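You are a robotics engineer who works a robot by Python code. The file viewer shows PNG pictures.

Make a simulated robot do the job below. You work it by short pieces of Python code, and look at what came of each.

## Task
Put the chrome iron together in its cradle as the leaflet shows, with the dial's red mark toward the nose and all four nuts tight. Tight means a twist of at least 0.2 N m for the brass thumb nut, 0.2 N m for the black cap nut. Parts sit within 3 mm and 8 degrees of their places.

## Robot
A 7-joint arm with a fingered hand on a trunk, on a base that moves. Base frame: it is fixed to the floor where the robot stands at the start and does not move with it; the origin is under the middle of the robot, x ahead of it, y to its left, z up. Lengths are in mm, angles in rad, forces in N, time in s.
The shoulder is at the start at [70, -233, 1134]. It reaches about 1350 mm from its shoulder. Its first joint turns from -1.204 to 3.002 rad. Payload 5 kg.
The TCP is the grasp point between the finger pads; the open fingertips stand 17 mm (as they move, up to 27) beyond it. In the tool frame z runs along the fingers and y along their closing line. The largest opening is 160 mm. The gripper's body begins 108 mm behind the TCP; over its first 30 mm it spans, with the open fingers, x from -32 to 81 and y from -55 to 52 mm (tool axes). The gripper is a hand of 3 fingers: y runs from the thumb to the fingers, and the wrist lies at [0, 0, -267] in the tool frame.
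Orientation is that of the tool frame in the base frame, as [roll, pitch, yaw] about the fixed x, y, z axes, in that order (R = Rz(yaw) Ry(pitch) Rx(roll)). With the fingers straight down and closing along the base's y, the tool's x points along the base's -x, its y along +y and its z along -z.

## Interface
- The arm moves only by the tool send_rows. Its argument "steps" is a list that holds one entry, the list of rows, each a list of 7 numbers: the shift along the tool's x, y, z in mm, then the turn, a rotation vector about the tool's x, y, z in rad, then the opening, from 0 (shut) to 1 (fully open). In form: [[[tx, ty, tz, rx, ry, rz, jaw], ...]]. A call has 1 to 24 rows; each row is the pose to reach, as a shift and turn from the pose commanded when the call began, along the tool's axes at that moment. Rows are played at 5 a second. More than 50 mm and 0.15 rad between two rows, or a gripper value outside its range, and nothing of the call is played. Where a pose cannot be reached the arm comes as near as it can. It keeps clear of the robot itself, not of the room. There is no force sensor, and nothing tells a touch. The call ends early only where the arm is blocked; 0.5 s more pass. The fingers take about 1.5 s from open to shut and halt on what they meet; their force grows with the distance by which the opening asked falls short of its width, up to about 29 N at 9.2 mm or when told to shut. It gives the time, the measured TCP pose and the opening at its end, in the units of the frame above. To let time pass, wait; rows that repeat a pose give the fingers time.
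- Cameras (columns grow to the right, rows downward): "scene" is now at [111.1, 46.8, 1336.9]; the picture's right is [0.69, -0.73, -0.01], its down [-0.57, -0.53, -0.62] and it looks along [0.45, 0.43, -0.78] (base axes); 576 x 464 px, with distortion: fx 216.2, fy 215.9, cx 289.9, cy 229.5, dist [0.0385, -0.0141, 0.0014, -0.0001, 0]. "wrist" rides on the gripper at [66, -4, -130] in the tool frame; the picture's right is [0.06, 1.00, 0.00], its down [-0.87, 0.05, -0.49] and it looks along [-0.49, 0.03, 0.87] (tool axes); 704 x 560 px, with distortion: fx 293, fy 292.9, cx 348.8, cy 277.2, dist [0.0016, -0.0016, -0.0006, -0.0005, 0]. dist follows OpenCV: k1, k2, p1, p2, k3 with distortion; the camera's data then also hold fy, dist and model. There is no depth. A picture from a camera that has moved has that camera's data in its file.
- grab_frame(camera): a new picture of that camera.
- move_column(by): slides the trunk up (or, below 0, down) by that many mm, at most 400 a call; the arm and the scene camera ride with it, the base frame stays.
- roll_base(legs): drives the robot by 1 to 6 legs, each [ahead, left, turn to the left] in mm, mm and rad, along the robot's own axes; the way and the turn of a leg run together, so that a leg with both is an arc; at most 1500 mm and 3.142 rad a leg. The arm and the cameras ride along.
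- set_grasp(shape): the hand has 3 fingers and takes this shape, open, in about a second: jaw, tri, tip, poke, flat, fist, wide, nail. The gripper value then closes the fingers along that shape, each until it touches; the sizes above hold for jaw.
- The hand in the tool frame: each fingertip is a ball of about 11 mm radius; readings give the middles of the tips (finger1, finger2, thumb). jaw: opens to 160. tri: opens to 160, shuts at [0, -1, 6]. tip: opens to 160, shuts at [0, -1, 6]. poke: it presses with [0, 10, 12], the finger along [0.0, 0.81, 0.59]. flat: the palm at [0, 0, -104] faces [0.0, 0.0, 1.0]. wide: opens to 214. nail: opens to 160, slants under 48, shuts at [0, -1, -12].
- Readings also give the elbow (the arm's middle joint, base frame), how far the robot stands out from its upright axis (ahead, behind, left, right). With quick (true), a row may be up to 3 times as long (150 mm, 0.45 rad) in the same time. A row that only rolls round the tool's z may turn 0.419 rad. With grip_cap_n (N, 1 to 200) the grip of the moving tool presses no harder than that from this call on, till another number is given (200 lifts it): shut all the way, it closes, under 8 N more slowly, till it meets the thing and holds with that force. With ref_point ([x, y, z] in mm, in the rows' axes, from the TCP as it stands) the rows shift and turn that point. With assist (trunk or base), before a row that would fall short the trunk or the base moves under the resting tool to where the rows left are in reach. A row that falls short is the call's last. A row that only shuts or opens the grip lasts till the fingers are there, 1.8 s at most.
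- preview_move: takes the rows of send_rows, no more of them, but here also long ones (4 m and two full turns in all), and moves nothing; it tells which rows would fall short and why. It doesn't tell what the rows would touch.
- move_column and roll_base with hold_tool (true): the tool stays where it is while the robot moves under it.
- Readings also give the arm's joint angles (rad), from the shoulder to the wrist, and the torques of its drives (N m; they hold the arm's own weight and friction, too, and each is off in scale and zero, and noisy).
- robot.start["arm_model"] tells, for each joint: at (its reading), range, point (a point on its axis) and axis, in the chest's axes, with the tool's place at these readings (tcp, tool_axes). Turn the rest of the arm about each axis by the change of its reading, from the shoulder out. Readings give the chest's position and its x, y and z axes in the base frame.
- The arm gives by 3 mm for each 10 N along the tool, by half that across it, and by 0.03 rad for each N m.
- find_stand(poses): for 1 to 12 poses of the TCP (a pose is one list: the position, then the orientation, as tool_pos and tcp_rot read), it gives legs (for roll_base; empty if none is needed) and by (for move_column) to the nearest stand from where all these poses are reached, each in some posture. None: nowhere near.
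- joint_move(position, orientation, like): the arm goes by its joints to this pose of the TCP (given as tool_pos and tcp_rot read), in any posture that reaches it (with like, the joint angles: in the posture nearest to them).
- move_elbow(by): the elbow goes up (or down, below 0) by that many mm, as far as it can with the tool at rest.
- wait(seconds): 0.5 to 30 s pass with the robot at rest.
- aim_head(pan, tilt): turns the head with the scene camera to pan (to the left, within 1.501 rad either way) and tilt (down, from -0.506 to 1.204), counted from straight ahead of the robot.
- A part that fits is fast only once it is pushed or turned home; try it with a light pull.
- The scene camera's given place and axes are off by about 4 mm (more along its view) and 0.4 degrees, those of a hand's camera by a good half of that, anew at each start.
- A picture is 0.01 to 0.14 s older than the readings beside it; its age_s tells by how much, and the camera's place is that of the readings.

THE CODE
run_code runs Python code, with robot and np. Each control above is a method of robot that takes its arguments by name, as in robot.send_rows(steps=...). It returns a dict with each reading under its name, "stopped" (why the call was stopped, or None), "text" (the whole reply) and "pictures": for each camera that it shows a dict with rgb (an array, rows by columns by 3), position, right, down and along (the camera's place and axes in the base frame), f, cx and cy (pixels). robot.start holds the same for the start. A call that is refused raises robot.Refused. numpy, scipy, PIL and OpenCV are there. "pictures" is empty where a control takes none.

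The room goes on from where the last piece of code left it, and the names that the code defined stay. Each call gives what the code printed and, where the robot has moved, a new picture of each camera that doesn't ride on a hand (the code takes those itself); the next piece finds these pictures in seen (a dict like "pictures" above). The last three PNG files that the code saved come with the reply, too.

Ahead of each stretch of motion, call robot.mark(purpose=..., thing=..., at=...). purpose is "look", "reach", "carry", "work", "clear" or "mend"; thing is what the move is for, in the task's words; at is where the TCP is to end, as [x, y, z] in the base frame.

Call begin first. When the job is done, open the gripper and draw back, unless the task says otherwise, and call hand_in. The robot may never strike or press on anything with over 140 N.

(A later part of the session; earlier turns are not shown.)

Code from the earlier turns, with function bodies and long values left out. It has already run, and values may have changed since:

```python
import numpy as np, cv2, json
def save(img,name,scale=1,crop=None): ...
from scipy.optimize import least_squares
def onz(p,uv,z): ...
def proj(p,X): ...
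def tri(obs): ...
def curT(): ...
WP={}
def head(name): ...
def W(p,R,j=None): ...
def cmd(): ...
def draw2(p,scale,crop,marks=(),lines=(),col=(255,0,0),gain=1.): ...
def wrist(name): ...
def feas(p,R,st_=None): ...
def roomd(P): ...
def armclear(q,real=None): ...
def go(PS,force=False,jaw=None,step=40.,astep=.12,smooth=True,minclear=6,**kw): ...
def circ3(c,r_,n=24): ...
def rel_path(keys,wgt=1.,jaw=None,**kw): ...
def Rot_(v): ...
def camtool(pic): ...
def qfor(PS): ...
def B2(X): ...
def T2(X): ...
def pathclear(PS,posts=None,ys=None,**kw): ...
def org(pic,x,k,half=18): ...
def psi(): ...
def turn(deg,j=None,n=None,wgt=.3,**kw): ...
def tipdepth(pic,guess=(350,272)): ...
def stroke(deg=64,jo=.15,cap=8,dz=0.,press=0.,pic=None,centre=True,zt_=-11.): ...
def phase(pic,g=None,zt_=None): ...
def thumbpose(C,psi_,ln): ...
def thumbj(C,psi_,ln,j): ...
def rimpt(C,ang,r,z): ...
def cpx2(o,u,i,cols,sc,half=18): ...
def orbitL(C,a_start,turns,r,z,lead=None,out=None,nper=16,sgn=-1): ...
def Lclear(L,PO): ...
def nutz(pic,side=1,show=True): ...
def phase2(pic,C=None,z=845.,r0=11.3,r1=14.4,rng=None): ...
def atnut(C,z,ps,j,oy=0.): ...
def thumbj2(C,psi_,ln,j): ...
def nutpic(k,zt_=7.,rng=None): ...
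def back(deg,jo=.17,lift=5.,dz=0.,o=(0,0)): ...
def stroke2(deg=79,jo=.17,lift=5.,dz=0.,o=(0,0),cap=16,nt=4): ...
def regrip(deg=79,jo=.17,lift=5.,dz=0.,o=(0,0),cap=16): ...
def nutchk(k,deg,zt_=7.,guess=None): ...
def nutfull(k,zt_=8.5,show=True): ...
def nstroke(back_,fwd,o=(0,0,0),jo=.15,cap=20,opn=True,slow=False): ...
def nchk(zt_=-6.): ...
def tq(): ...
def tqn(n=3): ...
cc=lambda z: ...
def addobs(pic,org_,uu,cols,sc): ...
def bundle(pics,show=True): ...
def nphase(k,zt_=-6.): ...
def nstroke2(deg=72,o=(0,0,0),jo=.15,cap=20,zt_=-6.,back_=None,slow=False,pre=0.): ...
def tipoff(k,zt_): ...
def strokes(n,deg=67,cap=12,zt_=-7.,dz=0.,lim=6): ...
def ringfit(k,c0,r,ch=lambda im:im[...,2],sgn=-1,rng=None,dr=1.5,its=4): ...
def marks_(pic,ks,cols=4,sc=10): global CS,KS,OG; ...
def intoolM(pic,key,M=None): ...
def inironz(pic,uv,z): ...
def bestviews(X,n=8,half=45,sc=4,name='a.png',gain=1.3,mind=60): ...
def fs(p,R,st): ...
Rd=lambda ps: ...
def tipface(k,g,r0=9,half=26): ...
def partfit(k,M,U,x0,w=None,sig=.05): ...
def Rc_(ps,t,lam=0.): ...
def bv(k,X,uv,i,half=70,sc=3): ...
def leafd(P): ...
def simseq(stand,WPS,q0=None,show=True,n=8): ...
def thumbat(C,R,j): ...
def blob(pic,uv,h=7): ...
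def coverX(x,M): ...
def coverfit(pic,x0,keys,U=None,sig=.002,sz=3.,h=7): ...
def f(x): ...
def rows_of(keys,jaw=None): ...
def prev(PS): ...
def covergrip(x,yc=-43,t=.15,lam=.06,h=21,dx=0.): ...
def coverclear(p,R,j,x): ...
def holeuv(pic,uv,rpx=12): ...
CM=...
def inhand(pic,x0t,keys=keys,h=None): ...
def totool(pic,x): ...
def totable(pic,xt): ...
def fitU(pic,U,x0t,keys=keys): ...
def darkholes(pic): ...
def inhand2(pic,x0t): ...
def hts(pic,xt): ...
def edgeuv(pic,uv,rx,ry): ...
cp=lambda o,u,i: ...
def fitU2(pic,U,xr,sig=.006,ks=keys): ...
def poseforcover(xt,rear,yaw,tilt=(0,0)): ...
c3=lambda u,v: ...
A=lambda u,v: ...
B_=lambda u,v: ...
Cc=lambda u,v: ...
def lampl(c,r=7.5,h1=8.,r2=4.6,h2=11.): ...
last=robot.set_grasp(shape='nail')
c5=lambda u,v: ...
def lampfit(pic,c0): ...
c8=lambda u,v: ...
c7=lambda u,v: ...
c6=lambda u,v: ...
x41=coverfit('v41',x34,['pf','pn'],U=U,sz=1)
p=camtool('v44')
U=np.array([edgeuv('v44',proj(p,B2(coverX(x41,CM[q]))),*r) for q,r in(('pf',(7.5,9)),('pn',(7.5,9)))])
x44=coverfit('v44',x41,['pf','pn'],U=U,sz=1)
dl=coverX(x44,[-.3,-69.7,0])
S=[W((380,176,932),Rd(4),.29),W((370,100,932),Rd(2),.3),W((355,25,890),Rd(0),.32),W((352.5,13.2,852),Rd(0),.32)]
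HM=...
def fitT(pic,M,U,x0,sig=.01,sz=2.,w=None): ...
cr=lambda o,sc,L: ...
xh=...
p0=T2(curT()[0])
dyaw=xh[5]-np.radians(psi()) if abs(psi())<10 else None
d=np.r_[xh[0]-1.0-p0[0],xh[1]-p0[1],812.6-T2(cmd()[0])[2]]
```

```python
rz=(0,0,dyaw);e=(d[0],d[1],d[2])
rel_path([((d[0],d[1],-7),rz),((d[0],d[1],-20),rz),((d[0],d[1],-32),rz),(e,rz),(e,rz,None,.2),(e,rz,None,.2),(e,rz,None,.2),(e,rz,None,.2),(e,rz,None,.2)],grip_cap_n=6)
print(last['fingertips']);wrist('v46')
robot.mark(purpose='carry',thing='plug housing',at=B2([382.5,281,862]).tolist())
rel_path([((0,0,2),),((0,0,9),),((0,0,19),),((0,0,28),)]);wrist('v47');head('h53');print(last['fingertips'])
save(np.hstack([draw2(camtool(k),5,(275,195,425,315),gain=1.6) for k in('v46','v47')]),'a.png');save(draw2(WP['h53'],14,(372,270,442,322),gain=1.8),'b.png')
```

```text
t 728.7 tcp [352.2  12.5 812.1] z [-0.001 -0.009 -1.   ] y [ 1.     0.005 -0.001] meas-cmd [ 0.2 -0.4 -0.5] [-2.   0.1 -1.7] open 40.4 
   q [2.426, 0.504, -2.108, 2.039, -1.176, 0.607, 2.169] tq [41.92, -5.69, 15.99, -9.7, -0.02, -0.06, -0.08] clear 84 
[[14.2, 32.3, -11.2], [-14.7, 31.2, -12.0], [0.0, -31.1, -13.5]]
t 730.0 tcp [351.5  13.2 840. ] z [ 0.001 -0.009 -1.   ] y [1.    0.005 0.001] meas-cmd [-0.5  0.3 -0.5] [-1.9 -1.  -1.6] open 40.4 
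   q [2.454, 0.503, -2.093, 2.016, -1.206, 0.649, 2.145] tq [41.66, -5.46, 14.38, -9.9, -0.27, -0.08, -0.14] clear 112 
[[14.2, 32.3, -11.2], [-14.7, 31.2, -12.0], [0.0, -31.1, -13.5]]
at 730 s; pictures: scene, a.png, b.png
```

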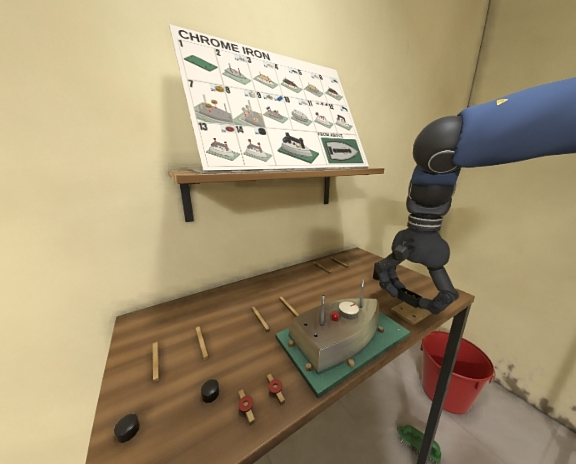

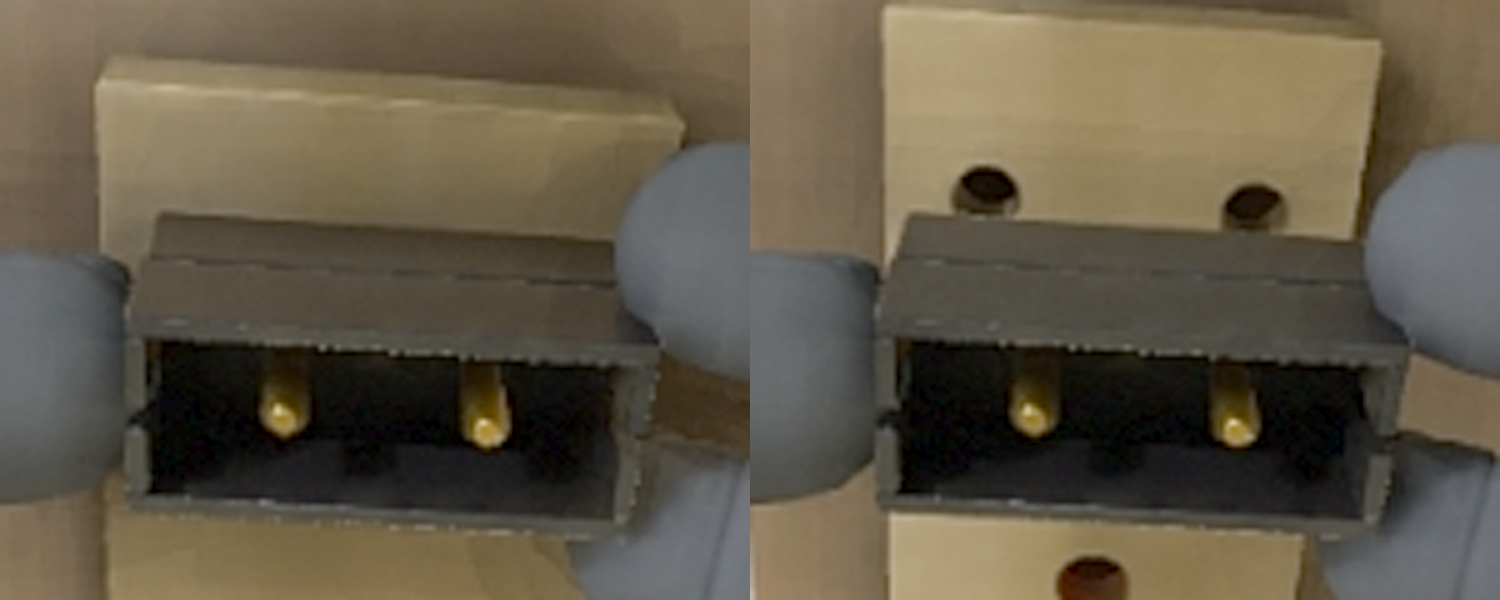

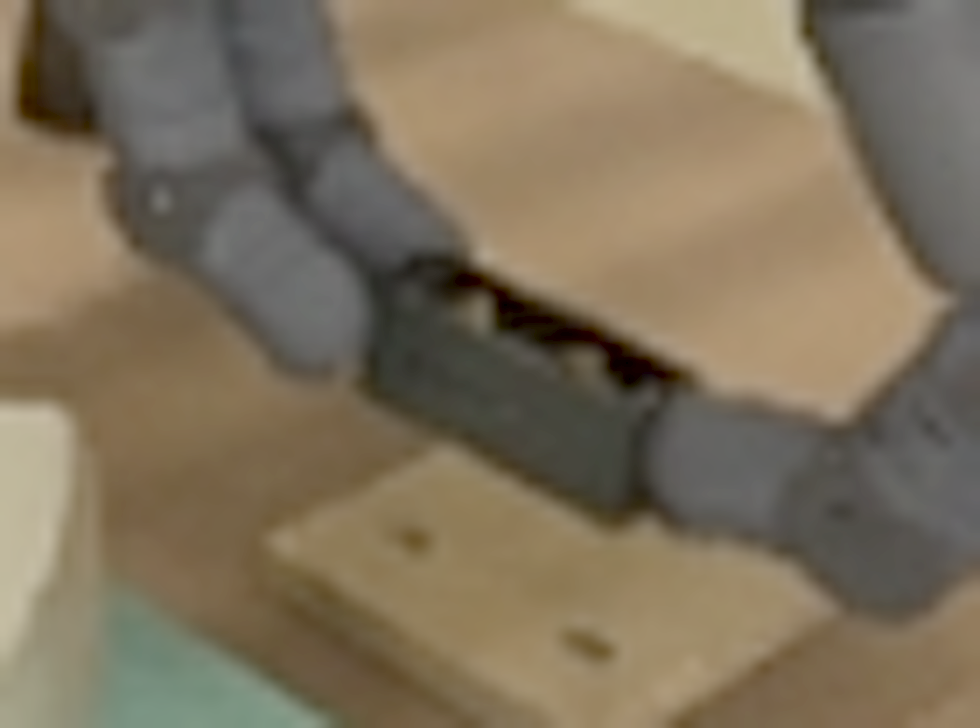

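```python
UH=cr((275,195),5,[(876-750,316),(1410-750,346),(877-750,508),(1380-750,535),(910-750,212),(1033-750,417),(1235-750,430)]);IH=[0,1,2,3,4,6,7]
x47=fitT('v47',HM[IH],UH,xh+[0,0,28,0,0,0],sig=.01);xht=totool('v47',x47)
pc=camtool('v47');print([T2(onz(pc,u,x47[2]-28)).round(1) for u in cr((275,195),5,[(985-750,195),(1255-750,212)])])
def posefor(xt,origin,yaw): R=Rot_([0,0,yaw])@Rot_(xt[3:]).T;return np.array(origin)-R@xt[:3],R
tg=coverX(x44,[0,26.7,-1]);ph,Rh=posefor(xht,tg,x44[5]);print(ph,Rh[:,2])
S=[W((358,45,890),Rh),W((372,115,938),Rh),W((381,200,942),Rh),W(ph+[0,-4,76],Rh),W(ph+[0,0,56],Rh),W(ph+[0,0,31],Rh)]
L=pathclear(S,ys=(32,32,32),step=34);print([T2(p_).round(0).tolist() for p_,R_,j_ in L])
```

```text
v47 [353.607  14.204 838.522  -0.001  -0.008   0.013] res [[-0.4, -0.4], [0.0, -0.4], [0.5, 0.3], [-0.8, 0.2], [-0.0, -0.2], [0.2, 0.4], [0.5, 0.0]]
[array([336.1,  14.7, 810.5]), array([367.9,  14.9, 810.5])]
[381.578 280.036 860.849] [-0.008 -0.007 -1.   ]
{'rear': (19.4, 18, 10), 'front': (27.0, 0, 4)}
rows 12 err 0.0 clear min 91 end 100 q end [ 2.49  0.27 -1.72  2.14 -1.13  0.78  2.72] | every row is in reach
[[353.0, 20.0, 855.0], [357.0, 38.0, 882.0], [361.0, 59.0, 905.0], [366.0, 85.0, 926.0], [372.0, 114.0, 938.0], [376.0, 144.0, 940.0], [379.0, 177.0, 942.0], [381.0, 210.0, 942.0], [382.0, 249.0, 941.0], [382.0, 275.0, 937.0], [382.0, 280.0, 908.0], [382.0, 280.0, 892.0]]
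at 730 s; pictures: scene
```

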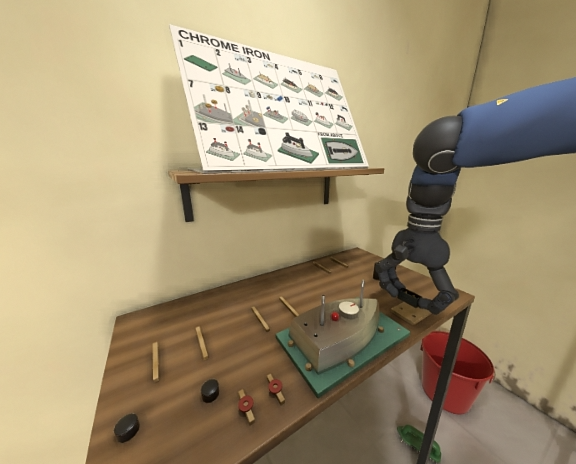

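```python
go(S,step=34);wrist('v48');print(last['fingertips'])
pc=camtool('v48')
save(draw2(pc,7,(275,170,435,330),marks=[B2(coverX(x44,m)) for m in CM.values()]+[B2(X) for X in coverX(totable('v48',xht),HM)],gain=1.4,col=(0,255,255)),'a.png')
```

```text
rows 12 err 0.0 clear min 91 end 100 q end [ 2.49  0.27 -1.72  2.14 -1.13  0.78  2.72] | every row is in reach
t 732.8 tcp [382.1 280.7 891.6] z [-0.009 -0.01  -1.   ] y [ 1.    -0.018 -0.009] meas-cmd [ 0.1  1.  -0.6] [-4.   0.3 -0.6] open 40.4 
   q [2.489, 0.269, -1.726, 2.143, -1.126, 0.785, 2.719] tq [33.84, 5.73, 13.3, -10.64, -0.12, -0.17, 0.07] clear 99 
[[14.2, 32.3, -11.2], [-14.7, 31.2, -12.0], [0.0, -31.1, -13.5]]
at 733 s; pictures: scene, a.png
```

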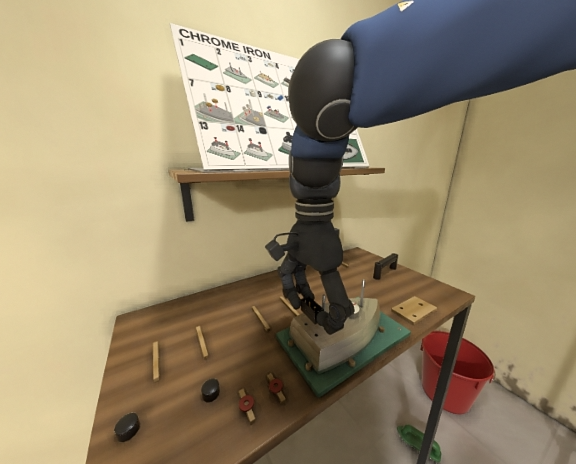

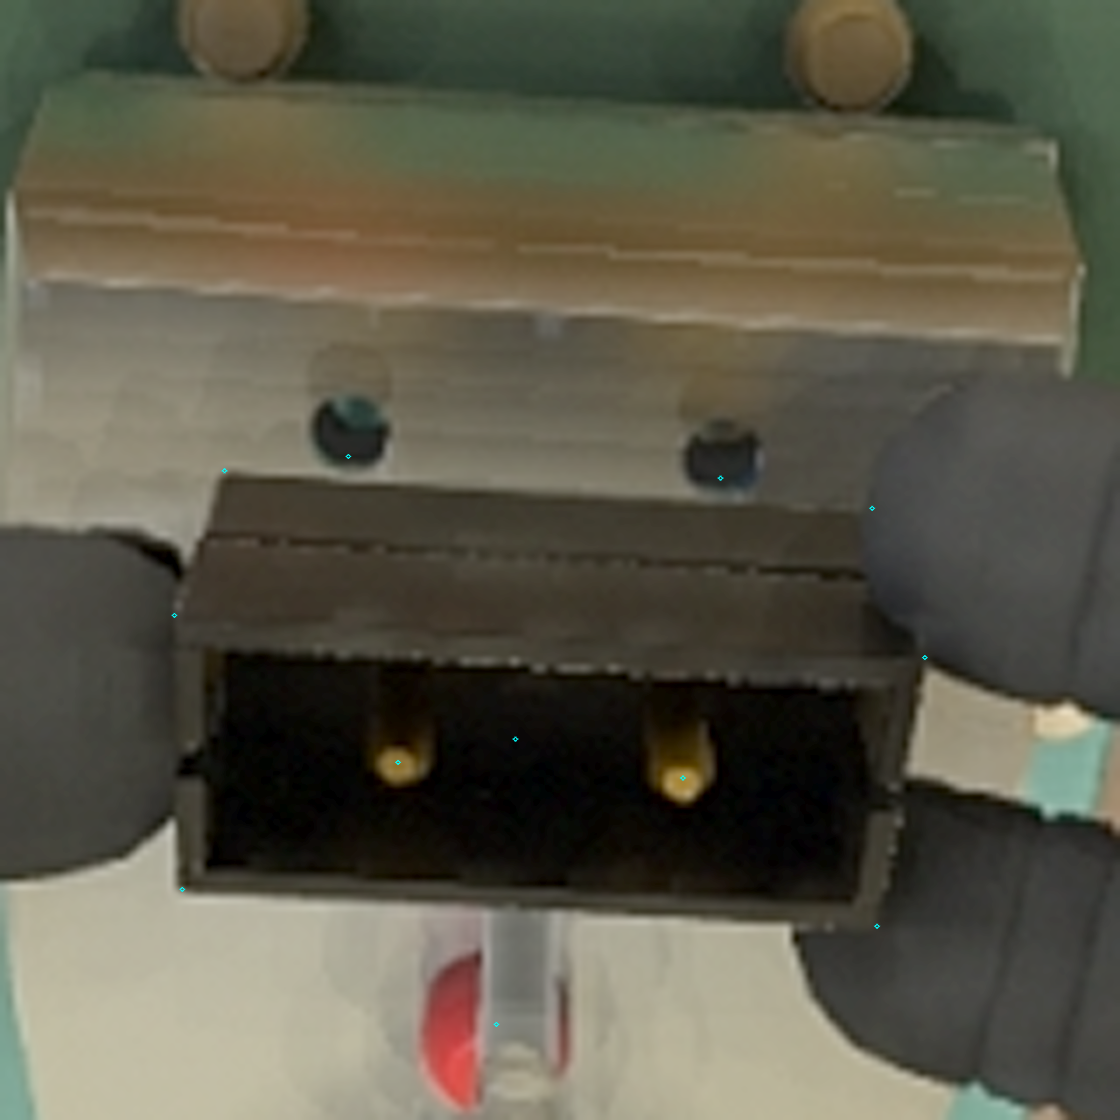

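```python
U=np.array([edgeuv('v48',u,5.7,5.3) for u in cr((275,170),7,[(723,457),(350,431)])]);print(U)
x48=fitT('v48',[CM['pf'],CM['pn'],[-43.3,41,0]],list(U)+list(cr((275,170),7,[(27,278)])),np.r_[x44[:2],858.7,0,0,-.012],sig=.002,sz=.7,w=[1,1,.2])
UH=cr((275,170),7,[(175,619),(924,659),(180,890),(876,928),(223,472),(398,765),(683,783)]);xh48=fitT('v48',HM[IH],UH,totable('v48',xht),sig=.005,sz=.5)
tg=coverX(x48,[0,26.7,0]);d=tg-xh48[:3];dy=x48[5]-xh48[5];print(d,dy)
rot=(-xh48[3]*.5,-xh48[4]*.5,dy);ref=xh48[:3]
rel_path([((d[0],d[1],-8),rot,ref),((d[0],d[1],-16),rot,ref),((d[0],d[1],d[2]+9.5),rot,ref)])
wrist('v49');save(draw2(camtool('v49'),7,(275,170,435,330),gain=1.4,marks=[B2(X) for X in coverX(x48,[CM['pf'],CM['pn'],[-43.3,41,0],[43.3,41,0]])],col=(0,255,255)),'a.png')
```

```text
[[377.595 235.067]
 [324.47  231.652]]
v48 [383.517 255.368 858.612   0.     -0.     -0.01 ] res [[-0.1, -0.1], [0.2, 0.3], [-1.7, -3.8]]
v48 [384.178 281.499 890.169  -0.001   0.003  -0.012] res [[-0.1, -0.2], [0.0, 0.2], [0.2, 0.2], [-0.0, 0.1], [0.1, 0.1], [-0.1, -0.0], [-0.1, -0.4]]
[ -0.386   0.568 -31.556] 0.0020659498952015735
t 733.7 tcp [382.1 280.  870.7] z [-0.009 -0.008 -1.   ] y [ 1.    -0.018 -0.009] meas-cmd [ 0.5 -0.3  0.4] [-2.8  1.8 -2.4] open 40.4 
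   q [2.457, 0.265, -1.73, 2.164, -1.117, 0.745, 2.74] tq [36.4, 5.95, 13.58, -11.33, 0.04, -0.11, -0.08] clear 97
at 734 s; pictures: scene, a.png
```

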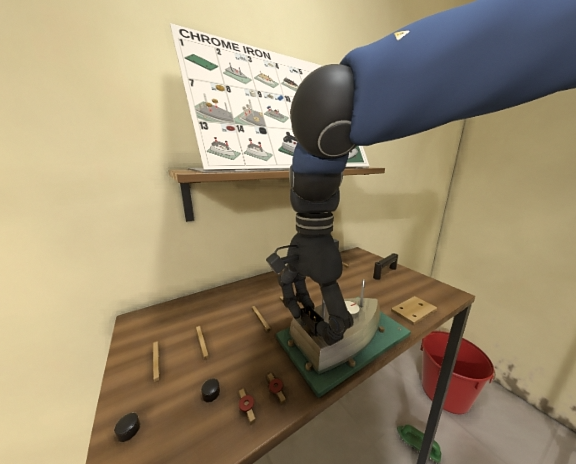

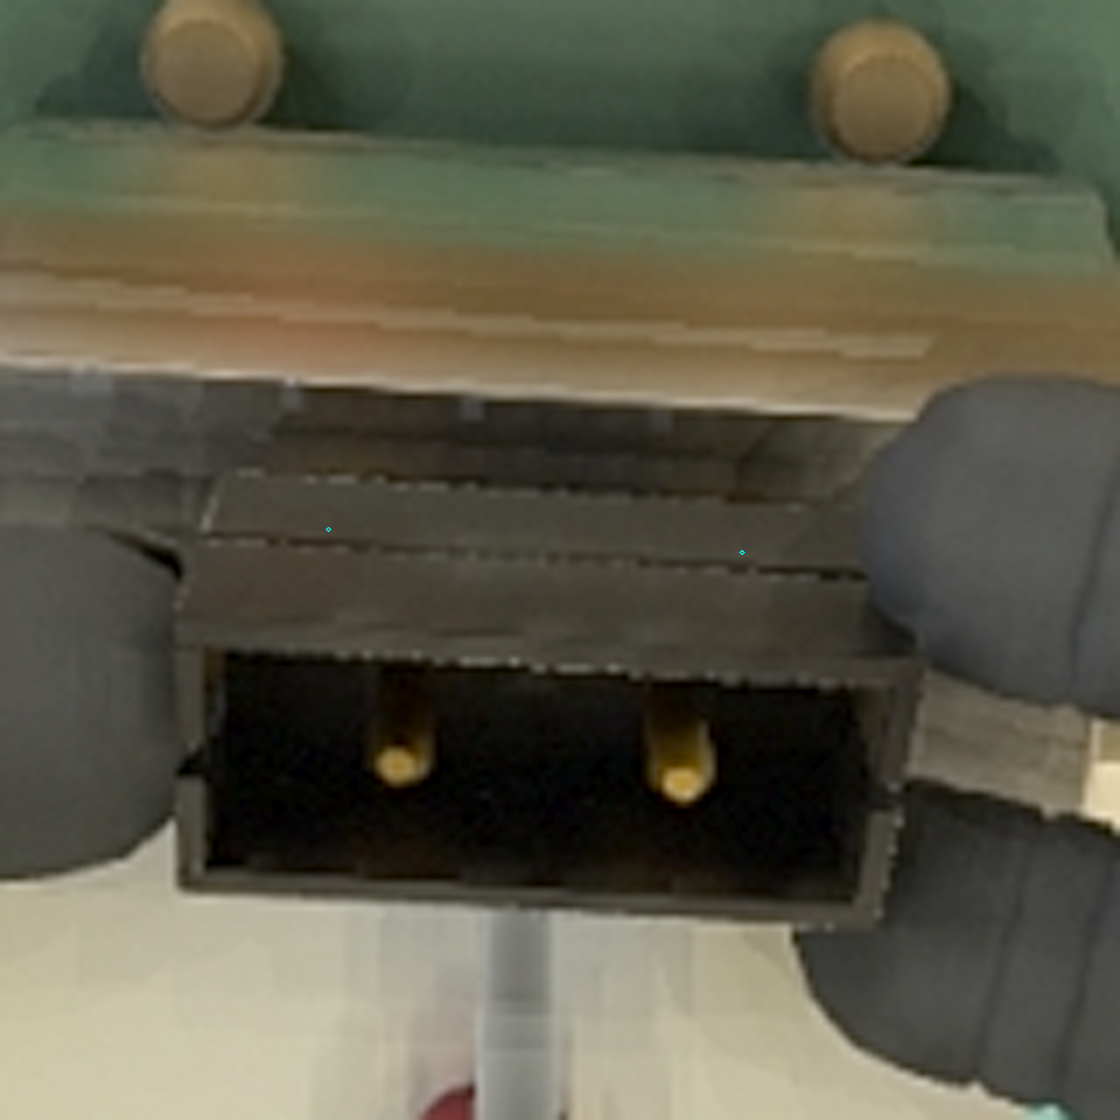

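```python
e48=[T2(onz(camtool('v48'),u,858.6)) for u in cr((275,170),7,[(400,298),(800,324)])];e49=[T2(onz(camtool('v49'),u,859.5)) for u in cr((275,170),7,[(400,388),(800,410)])]
off=np.mean(e48,0)[1]-tg[1];x49=totable('v49',totool('v48',xh48));print(np.round(e48,1),np.round(e49,1),off,x49.round(3));dl_=np.mean(e49,0)[1]-off-x49[1];print(dl_)
dl_=float(np.clip(dl_,-1,1))
rel_path([((0,dl_,-2),),((0,dl_,-5),),((0,dl_,-8),),((0,dl_,-10.5),)],wgt=.3)
wrist('v50');print(last['fingertips'])
save(draw2(camtool('v50'),7,(275,170,435,330),gain=1.4,marks=[B2(X) for X in coverX(totable('v50',totool('v48',xh48)),HM)],col=(0,255,255)),'a.png')
```

```text
[[372.  294.5 858.6]
 [405.  294.  858.6]] [[373.3 294.1 859.5]
 [402.6 293.9 859.5]] 12.216210768509427 [384.208 280.741 869.27    0.001   0.003  -0.012]
1.0444600673284299
t 734.8 tcp [381.7 281.7 860.8] z [-0.009 -0.008 -1.   ] y [ 1.    -0.018 -0.009] meas-cmd [0.1 0.5 1. ] [-2.8  1.8 -2.5] open 40.5 
   q [2.45, 0.262, -1.735, 2.178, -1.105, 0.73, 2.754] tq [35.64, 4.69, 12.53, -9.84, 0.02, -0.14, 0.09] clear 98 
[[14.5, 32.0, -12.6], [-14.7, 31.2, -12.0], [0.0, -31.1, -13.5]]
at 735 s; pictures: scene, a.png
```

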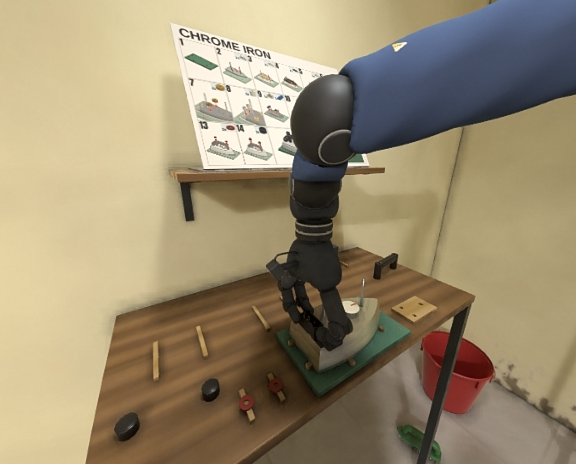

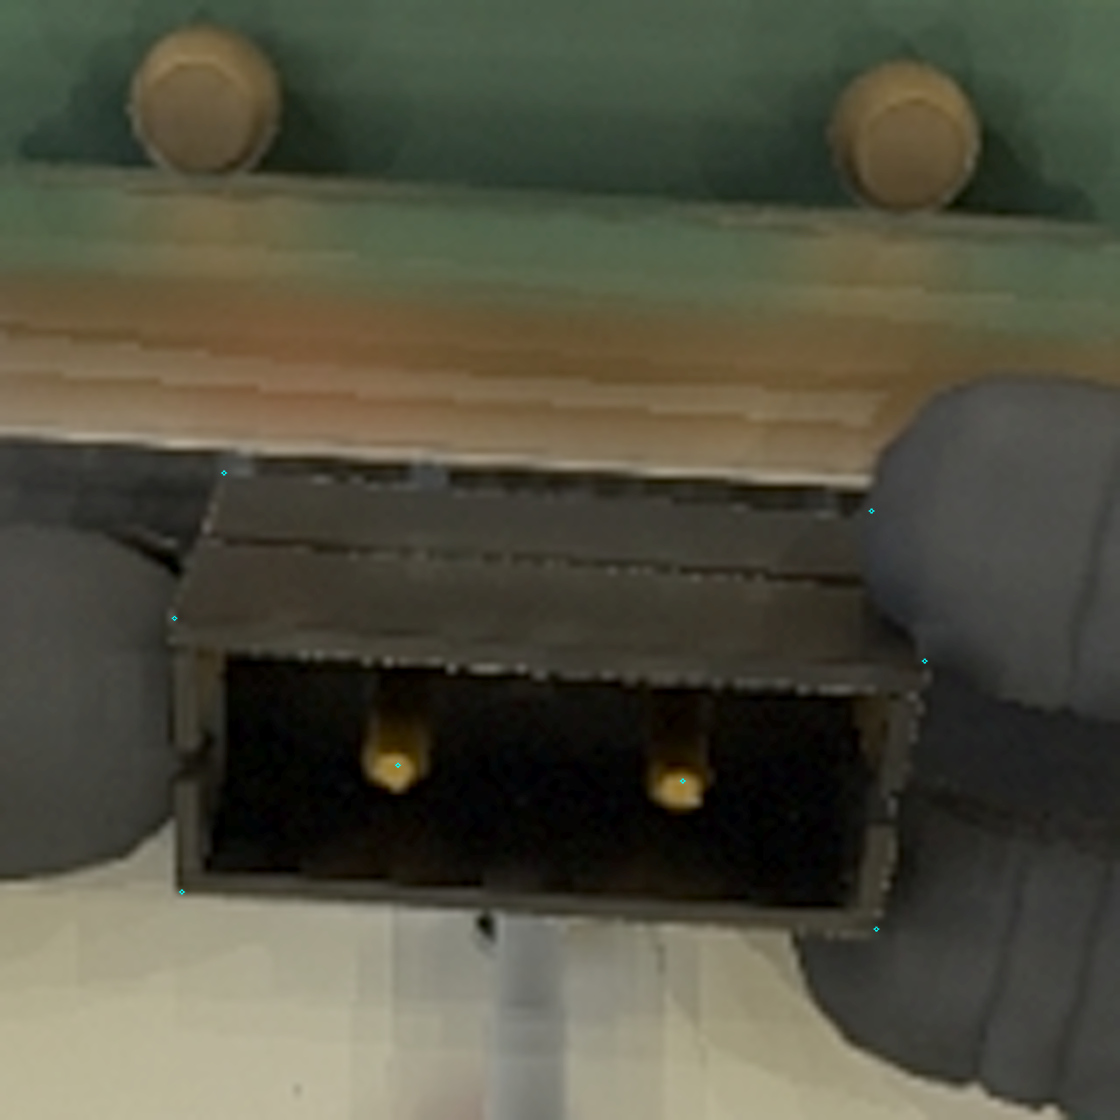

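```python
rel_path([((0,0,-1.5),)],wgt=.2)
robot.mark(purpose='clear',thing='plug housing',at=B2([382,281,936]).tolist())
rel_path([((0,0,2.5),),((0,0,4),None,None,.29),((0,0,6),None,None,.32),((0,0,14),None,None,.32),((0,0,30),None,None,.32),((0,0,48),None,None,.32)],grip_cap_n=200)
wrist('v51');head('h54');pc=camtool('v51');xp=np.r_[coverX(x48,[0,26.7,0]),0,0,x48[5]]
save(draw2(pc,8,(285,140,425,290),gain=1.4,marks=[B2(X) for X in coverX(xp,HM)]+[B2(X) for X in coverX(x48,[[-43.3,38.9,0],[43.3,38.9,0],[0,0,0]])],col=(0,255,255)),'a.png');save(draw2(WP['h54'],12,(275,280,395,385),gain=1.5),'b.png')
```

```text
t 735.3 tcp [381.6 279.7 859.8] z [-0.007 -0.008 -1.   ] y [ 1.    -0.018 -0.007] meas-cmd [-0.  -1.5  1.5] [-2.9 -0.  -2.7] open 41.1 
   q [2.449, 0.262, -1.735, 2.176, -1.105, 0.726, 2.754] tq [33.93, 4.41, 13.07, -9.06, -0.18, -0.01, -0.05] clear 99 
t 737.0 tcp [381.1 280.8 907.8] z [-0.007 -0.008 -1.   ] y [ 1.    -0.018 -0.007] meas-cmd [-0.4 -0.4  1.4] [-3.1  0.  -2.7] open 50.4 
   q [2.503, 0.272, -1.717, 2.126, -1.141, 0.812, 2.702] tq [33.53, 5.26, 13.18, -11.59, -0.24, -0.06, -0.05] clear 100
at 737 s; pictures: scene, a.png, b.png
```

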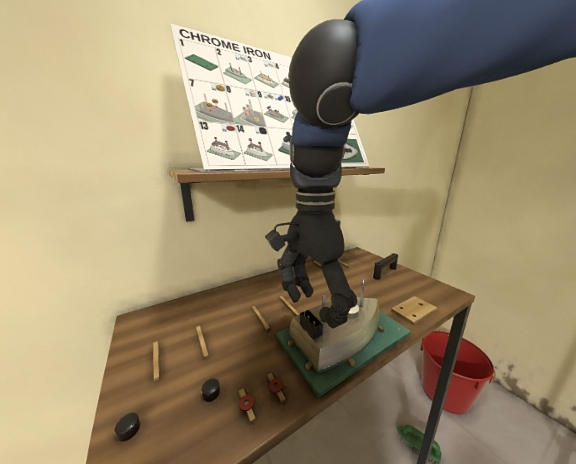

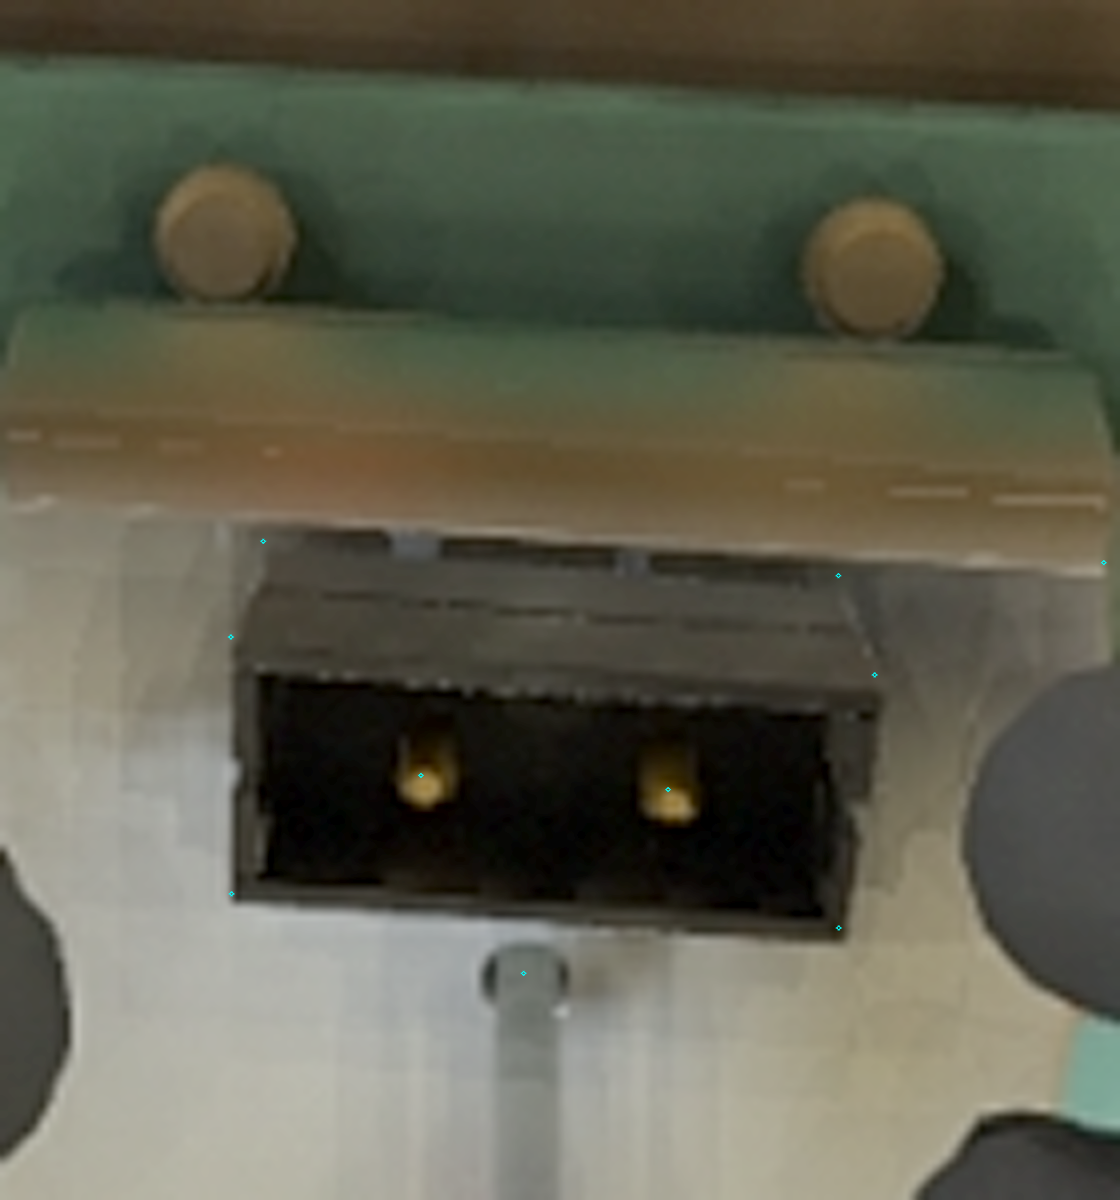

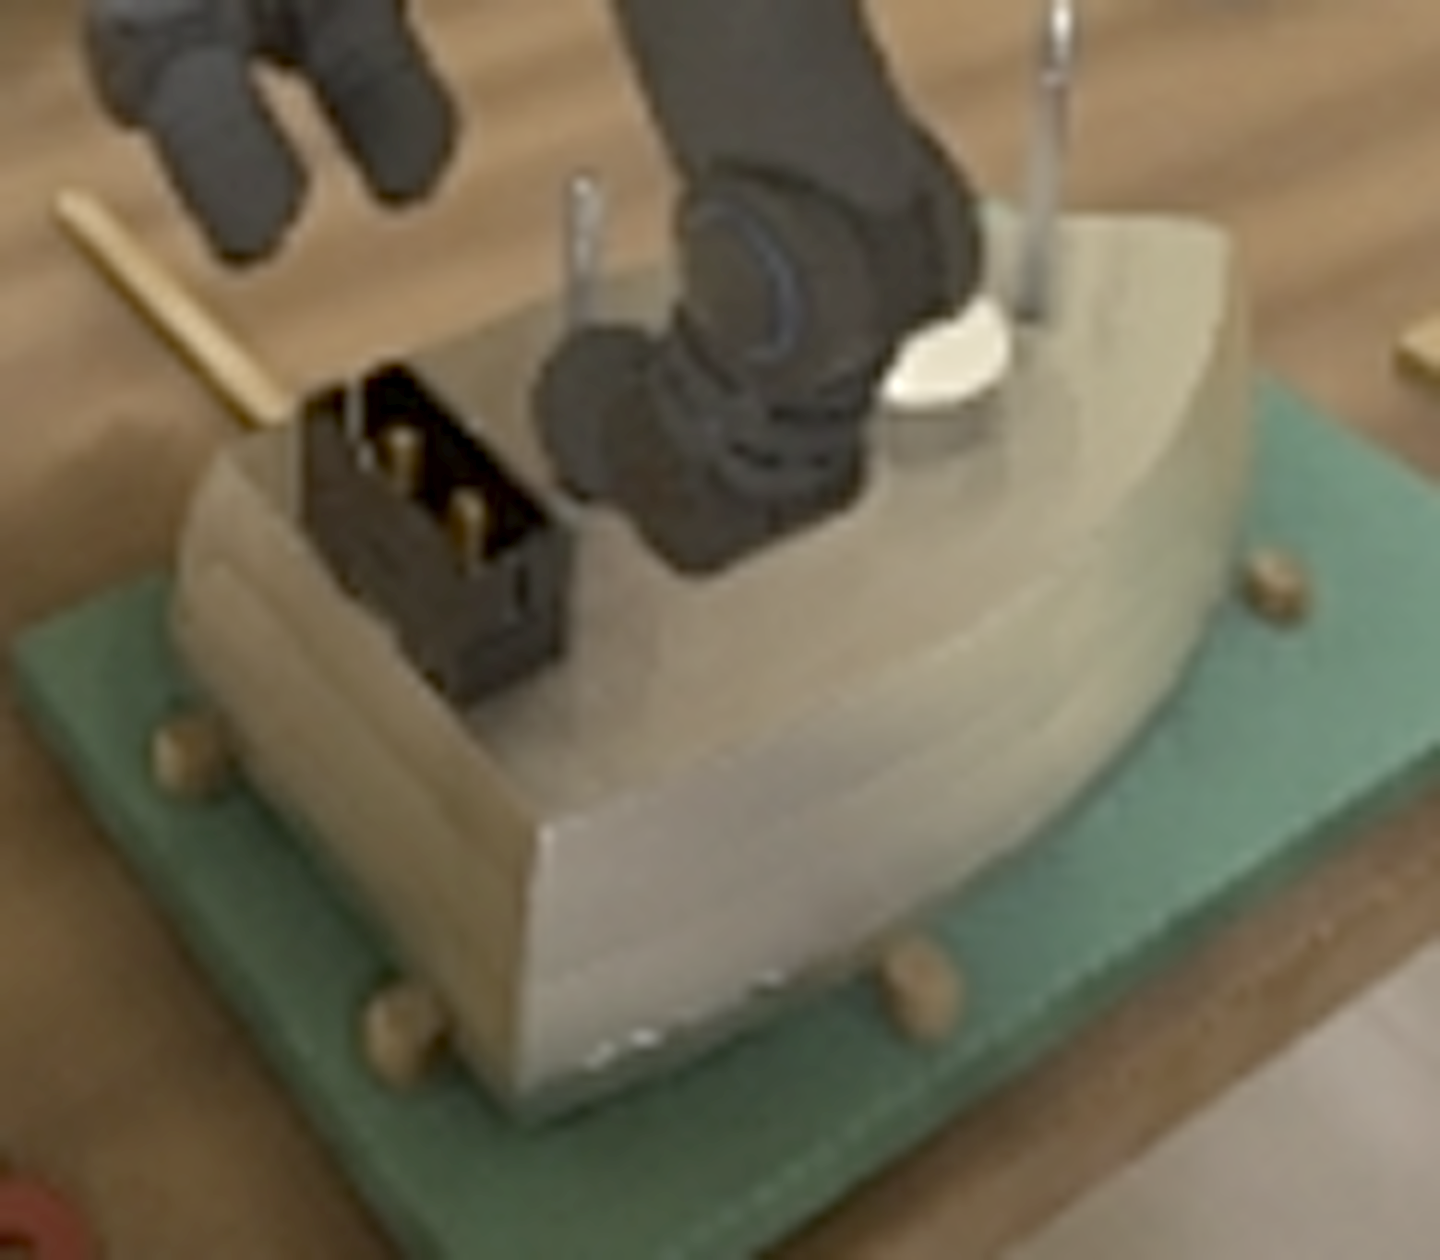

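```python
bestviews(np.array([511,-121,835]),n=8,half=90,sc=2,name='a.png',gain=1.6)
save(draw2(WP['h54'],16,(362,245,412,290),gain=1.7),'b.png')
p=camtool('c1');u=proj(p,B2([511,-121,840]));print(u);save(draw2(p,4,(max(u[0]-110,0),max(u[1]-130,0),min(u[0]+110,704),u[1]+130),gain=1.8),'c.png')
```

```text
[('c3', 168), ('c7', 188), ('p26', 233), ('p27', 234), ('p28', 234), ('c1', 234), ('p21', 237), ('p22', 237)]
[530.177 211.132]
at 737 s; pictures: a.png, b.png, c.png
```

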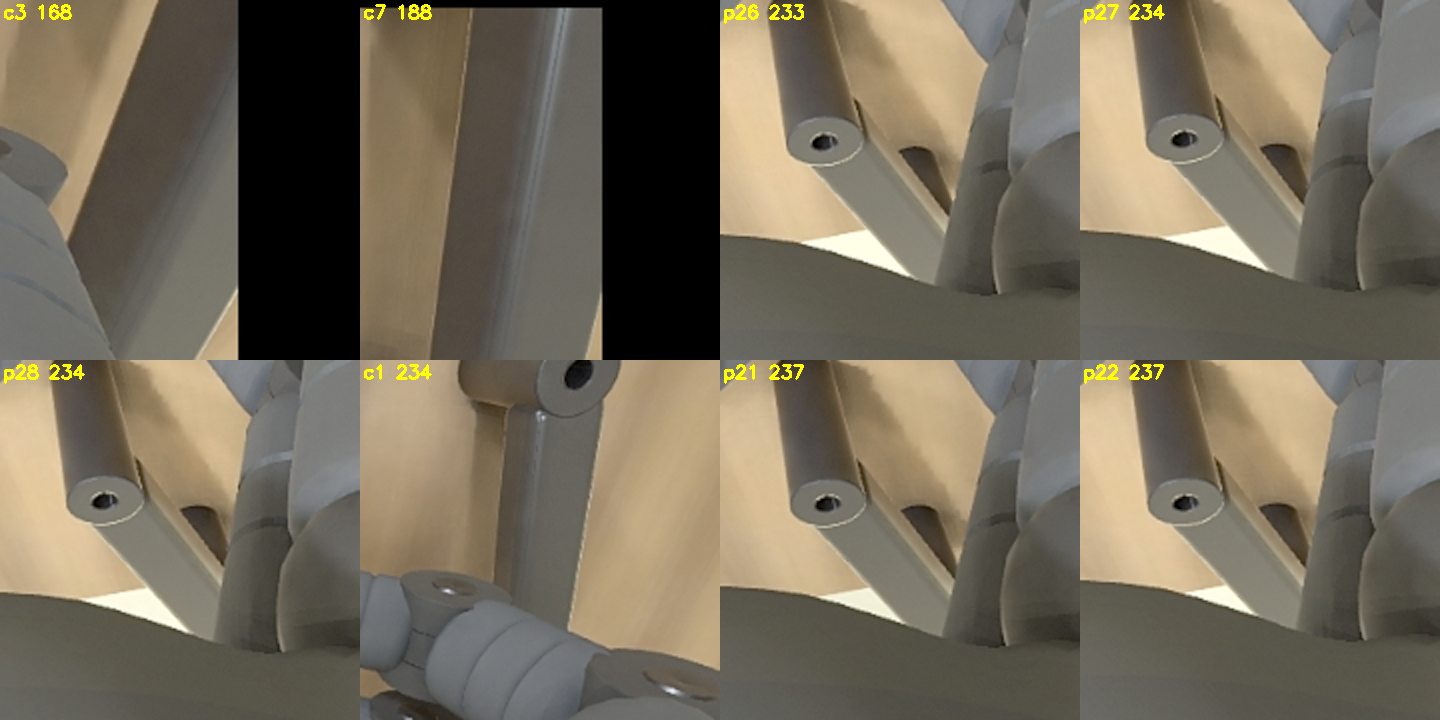

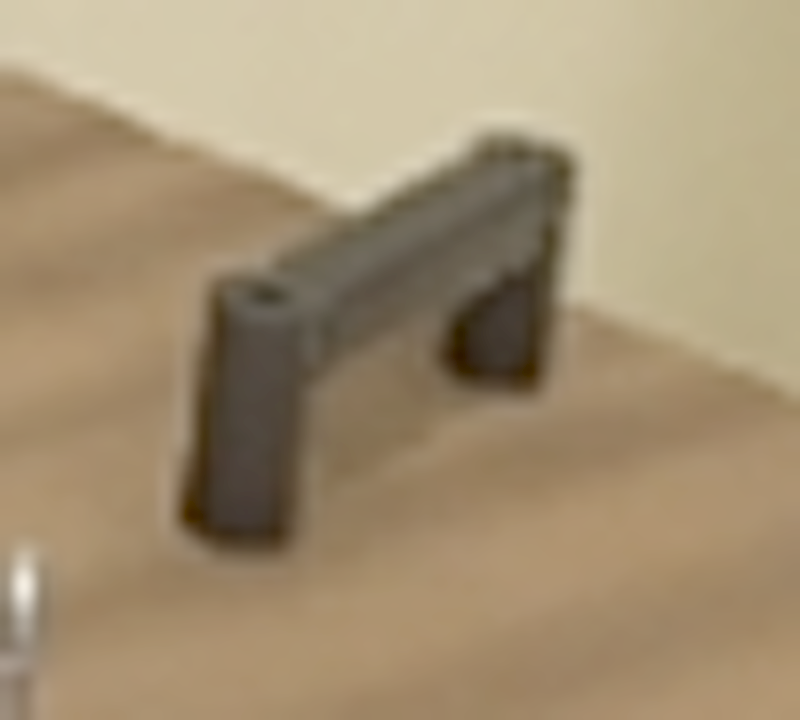

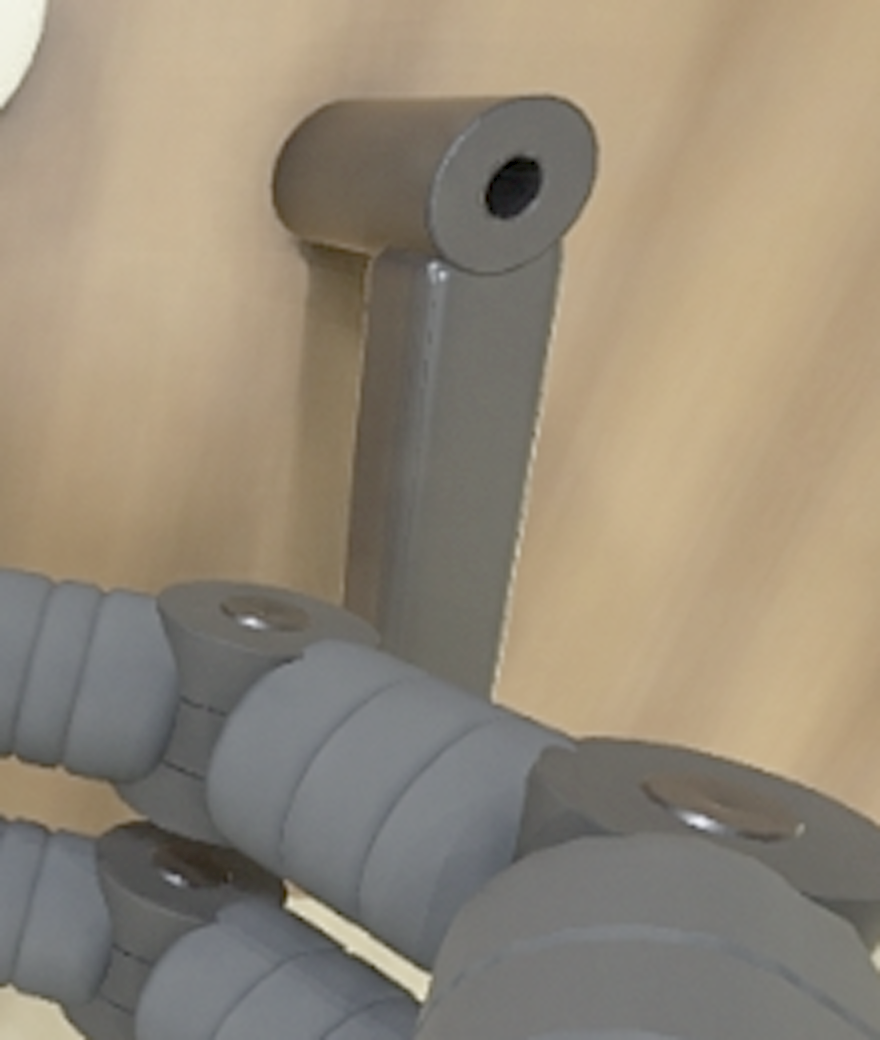

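```python
p=camtool('c1');u1=cr((420,81),4,[(513,186)])[0]
p24=camtool('v24');X,r=tri([(p,u1),(p24,np.array([661/1.6,637/1.6])-.2)]);print(T2(X).round(1),r)
zt=T2(X)[2];hA=T2(onz(p24,np.array([661/1.6,637/1.6])-.2,zt));hB=T2(onz(p24,np.array([666/1.6,695/1.6])-.2,zt));print(hA,hB,np.linalg.norm(hA-hB),np.arctan2(hB[0]-hA[0],hA[1]-hB[1]))
yh=np.arctan2(hB[0]-hA[0],hA[1]-hB[1]);ch=(hA+hB)/2
for t,lam in [(-.1,0),(-.1,.04),(-.15,.04),(-.2,.04)]:
    R_=Rot_([0,0,yh])@Rc_(0,t,lam);pg=np.r_[ch[:2],838]-R_@[0,0,-12.5]
    S=[W((384,270,935),Rd(0),.3),W((400,100,935),Rot_([0,0,.1])@Rc_(0,t*.4,.06),.27),W(pg+[-45,15,62],Rot_([0,0,yh])@Rc_(0,t,.1),.25),W(pg+[-3,0,38],R_,.25)]
    print(t,lam);L=pathclear(S,ys=(33,33,34));print('grip',armclear(qfor(S+[W(pg,R_)])[-1])[0])
```

```text
[493.8 -71.6 853.2] [array([-0.9, -0.1]), array([0.3, 0.2])]
[493.288 -71.256 853.214] [ 519.215 -171.852  853.214] 103.88370504206621 0.25224489360056623
-0.1 0
{'rear': (26.5, 36, 1), 'front': (27.0, 36, 4), 'hpost1': (24.6, 0, 12), 'hpost2': (28.3, 18, 12)}
rows 13 err 0.0 clear min 6 end 6 q end [ 2.34  0.22 -2.31  1.38 -1.22  0.92  1.49] | every row is in reach
grip -13.5061723078474
-0.1 0.04
{'rear': (26.5, 36, 1), 'front': (27.1, 36, 4), 'hpost1': (25.5, 0, 12), 'hpost2': (29.0, 18, 12)}
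rows 13 err 0.0 clear min 15 end 15 q end [ 2.33  0.26 -2.28  1.41 -1.19  0.9   1.52] | every row is in reach
grip -0.32755878230745594
-0.15 0.04
{'rear': (26.5, 18, 0), 'front': (27.1, 36, 4), 'hpost1': (26.1, 0, 12), 'hpost2': (28.7, 18, 12)}
rows 13 err 0.0 clear min 19 end 19 q end [ 2.33  0.25 -2.3   1.37 -1.2   0.96  1.48] | every row is in reach
grip 0.9712253632793946
-0.2 0.04
{'rear': (26.5, 18, 0), 'front': (27.0, 36, 4), 'hpost1': (26.6, 0, 12), 'hpost2': (28.5, 18, 12)}
rows 13 err 0.0 clear min 21 end 21 q end [ 2.32  0.23 -2.33  1.34 -1.2   1.02  1.45] | every row is in reach
grip 4.7272937537006925
at 737 s; pictures: scene
```

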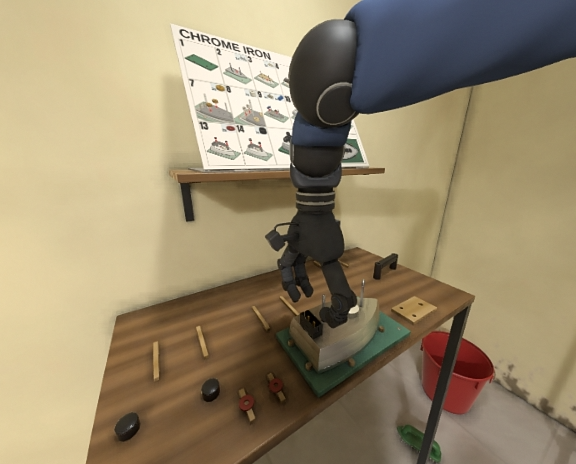

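```python
for t,lam in [(-.1,.1),(-.1,.14),(-.1,.18),(0,.14)]:
    R_=Rot_([0,0,yh])@Rc_(0,t,lam);pg=np.r_[ch[:2],838]-R_@[0,0,-12.5]
    S=[W((384,270,935),Rd(0),.3),W((400,100,935),Rot_([0,0,.1])@Rc_(0,t*.4,.08),.27),W(pg+[-45,15,62],Rot_([0,0,yh])@Rc_(0,t,lam),.25),W(pg+[-3,0,38],R_,.25)]
    print(t,lam,pg.round(0));L=pathclear(S,ys=(33,33,34));q=qfor(S+[W(pg,R_)])[-1];cl,C=armclear(q);i=(roomd(C[:,:3])-C[:,3]).argmin();print('grip',cl,C[i].round(0),i)
    Rp_=Rc_(0,t,lam);print(feas((383,201,895),Rp_),'|',feas((383,201,960),Rp_))
```

```text
-0.1 0.1 [ 507. -120.  826.]
{'rear': (26.5, 36, 1), 'front': (26.8, 36, 4), 'hpost1': (26.9, 0, 12)}
rows 13 err 0.0 clear min 31 end 31 q end [ 2.33  0.31 -2.24  1.44 -1.15  0.86  1.55] | every row is in reach
grip 19.633980877195185 [ 468. -102. 1151.   45.] 35
n11 best 0.37 q[ 2.44  0.46 -1.79  2.14 -1.09  0.72  2.54] room 127 self 133 | n12 best 0.36 q[ 2.54  0.45 -1.82  2.06 -1.1   0.85  2.49] room 146 self 131
-0.1 0.14 [ 508. -120.  826.]
{'rear': (26.5, 36, 1), 'front': (26.8, 36, 4), 'hpost1': (27.8, 0, 12)}
rows 13 err 0.0 clear min 42 end 42 q end [ 2.32  0.35 -2.22  1.47 -1.12  0.83  1.58] | every row is in reach
grip 32.91527054919112 [ 455. -107. 1151.   45.] 35
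n10 best 0.35 q[ 2.49  0.47 -1.85  2.16 -1.01  0.7   2.57] room 137 self 135 | n10 best 0.41 q[ 2.56  0.47 -1.83  2.08 -1.06  0.82  2.51] room 155 self 134
-0.1 0.18 [ 508. -120.  826.]
{'rear': (26.5, 36, 1), 'front': (26.8, 36, 4), 'hpost1': (28.7, 0, 12)}
rows 13 err 0.0 clear min 53 end 53 q end [ 2.32  0.38 -2.2   1.49 -1.1   0.81  1.6 ] | every row is in reach
grip 46.14778662249782 [ 443. -111. 1149.   45.] 35
n9 best 0.33 q[ 2.4   0.51 -1.74  2.18 -1.09  0.65  2.57] room 147 self 140 | n10 best 0.39 q[ 2.58  0.49 -1.86  2.11 -1.    0.79  2.54] room 164 self 137
0 0.14 [ 508. -121.  826.]
{'rear': (26.5, 36, 1), 'front': (26.8, 36, 4), 'hpost1': (26.7, 0, 12)}
rows 13 err 0.0 clear min 35 end 35 q end [ 2.34  0.36 -2.2   1.53 -1.12  0.72  1.63] | every row is in reach
grip 30.275925365088412 [ 451.  -91. 1142.   44.] 36
n8 best 0.33 q[ 2.53  0.42 -1.87  2.18 -1.03  0.66  2.59] room 137 self 128 | n9 best 0.33 q[ 2.56  0.43 -1.8   2.1  -1.14  0.77  2.51] room 156 self 129
at 737 s; pictures: scene
```

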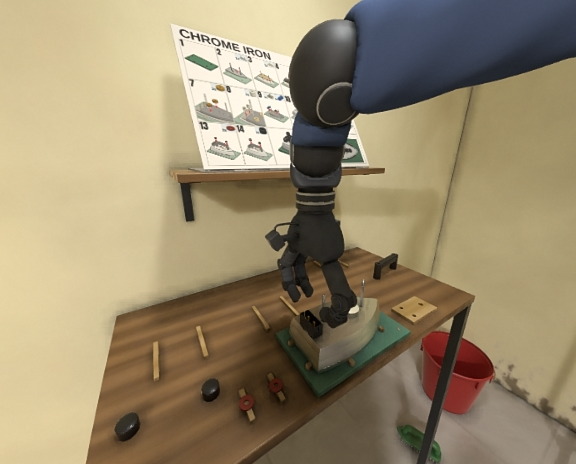

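```python
th_,lh_=-.1,.12
R_=Rot_([0,0,yh])@Rc_(0,th_,lh_);pg=np.r_[ch[:2],838]-R_@[0,0,-12.5]
robot.mark(purpose='reach',thing='handle',at=B2(pg).tolist())
S=[W((384,268,933),Rd(0),.29),W((400,100,933),Rot_([0,0,.1])@Rc_(0,-.04,.08),.27),W(pg+[-45,15,62],R_,.25),W(pg+[-3,0,38],R_,.25)]
go(S);wrist('v52');print(last['fingertips'])
save(draw2(camtool('v52'),3.2,(230,40,480,420),gain=1.6),'a.png')
```

```text
rows 13 err 0.0 clear min 37 end 37 q end [ 2.32  0.33 -2.23  1.46 -1.14  0.84  1.57] | every row is in reach
t 740.1 tcp [ 504.6 -121.3  862.1] z [ 0.088  0.133 -0.987] y [0.962 0.245 0.119] meas-cmd [-0.2 -1.7 -0.1] [ 4.   2.9 -4.6] open 40.6 
   q [2.328, 0.326, -2.236, 1.454, -1.138, 0.853, 1.564] tq [52.92, -1.97, 15.37, -10.41, 0.43, 0.25, -0.07] clear 37 
[[16.0, 31.4, -12.1], [-14.9, 30.9, -12.1], [-0.3, -33.4, -12.9]]
at 740 s; pictures: scene, a.png
```

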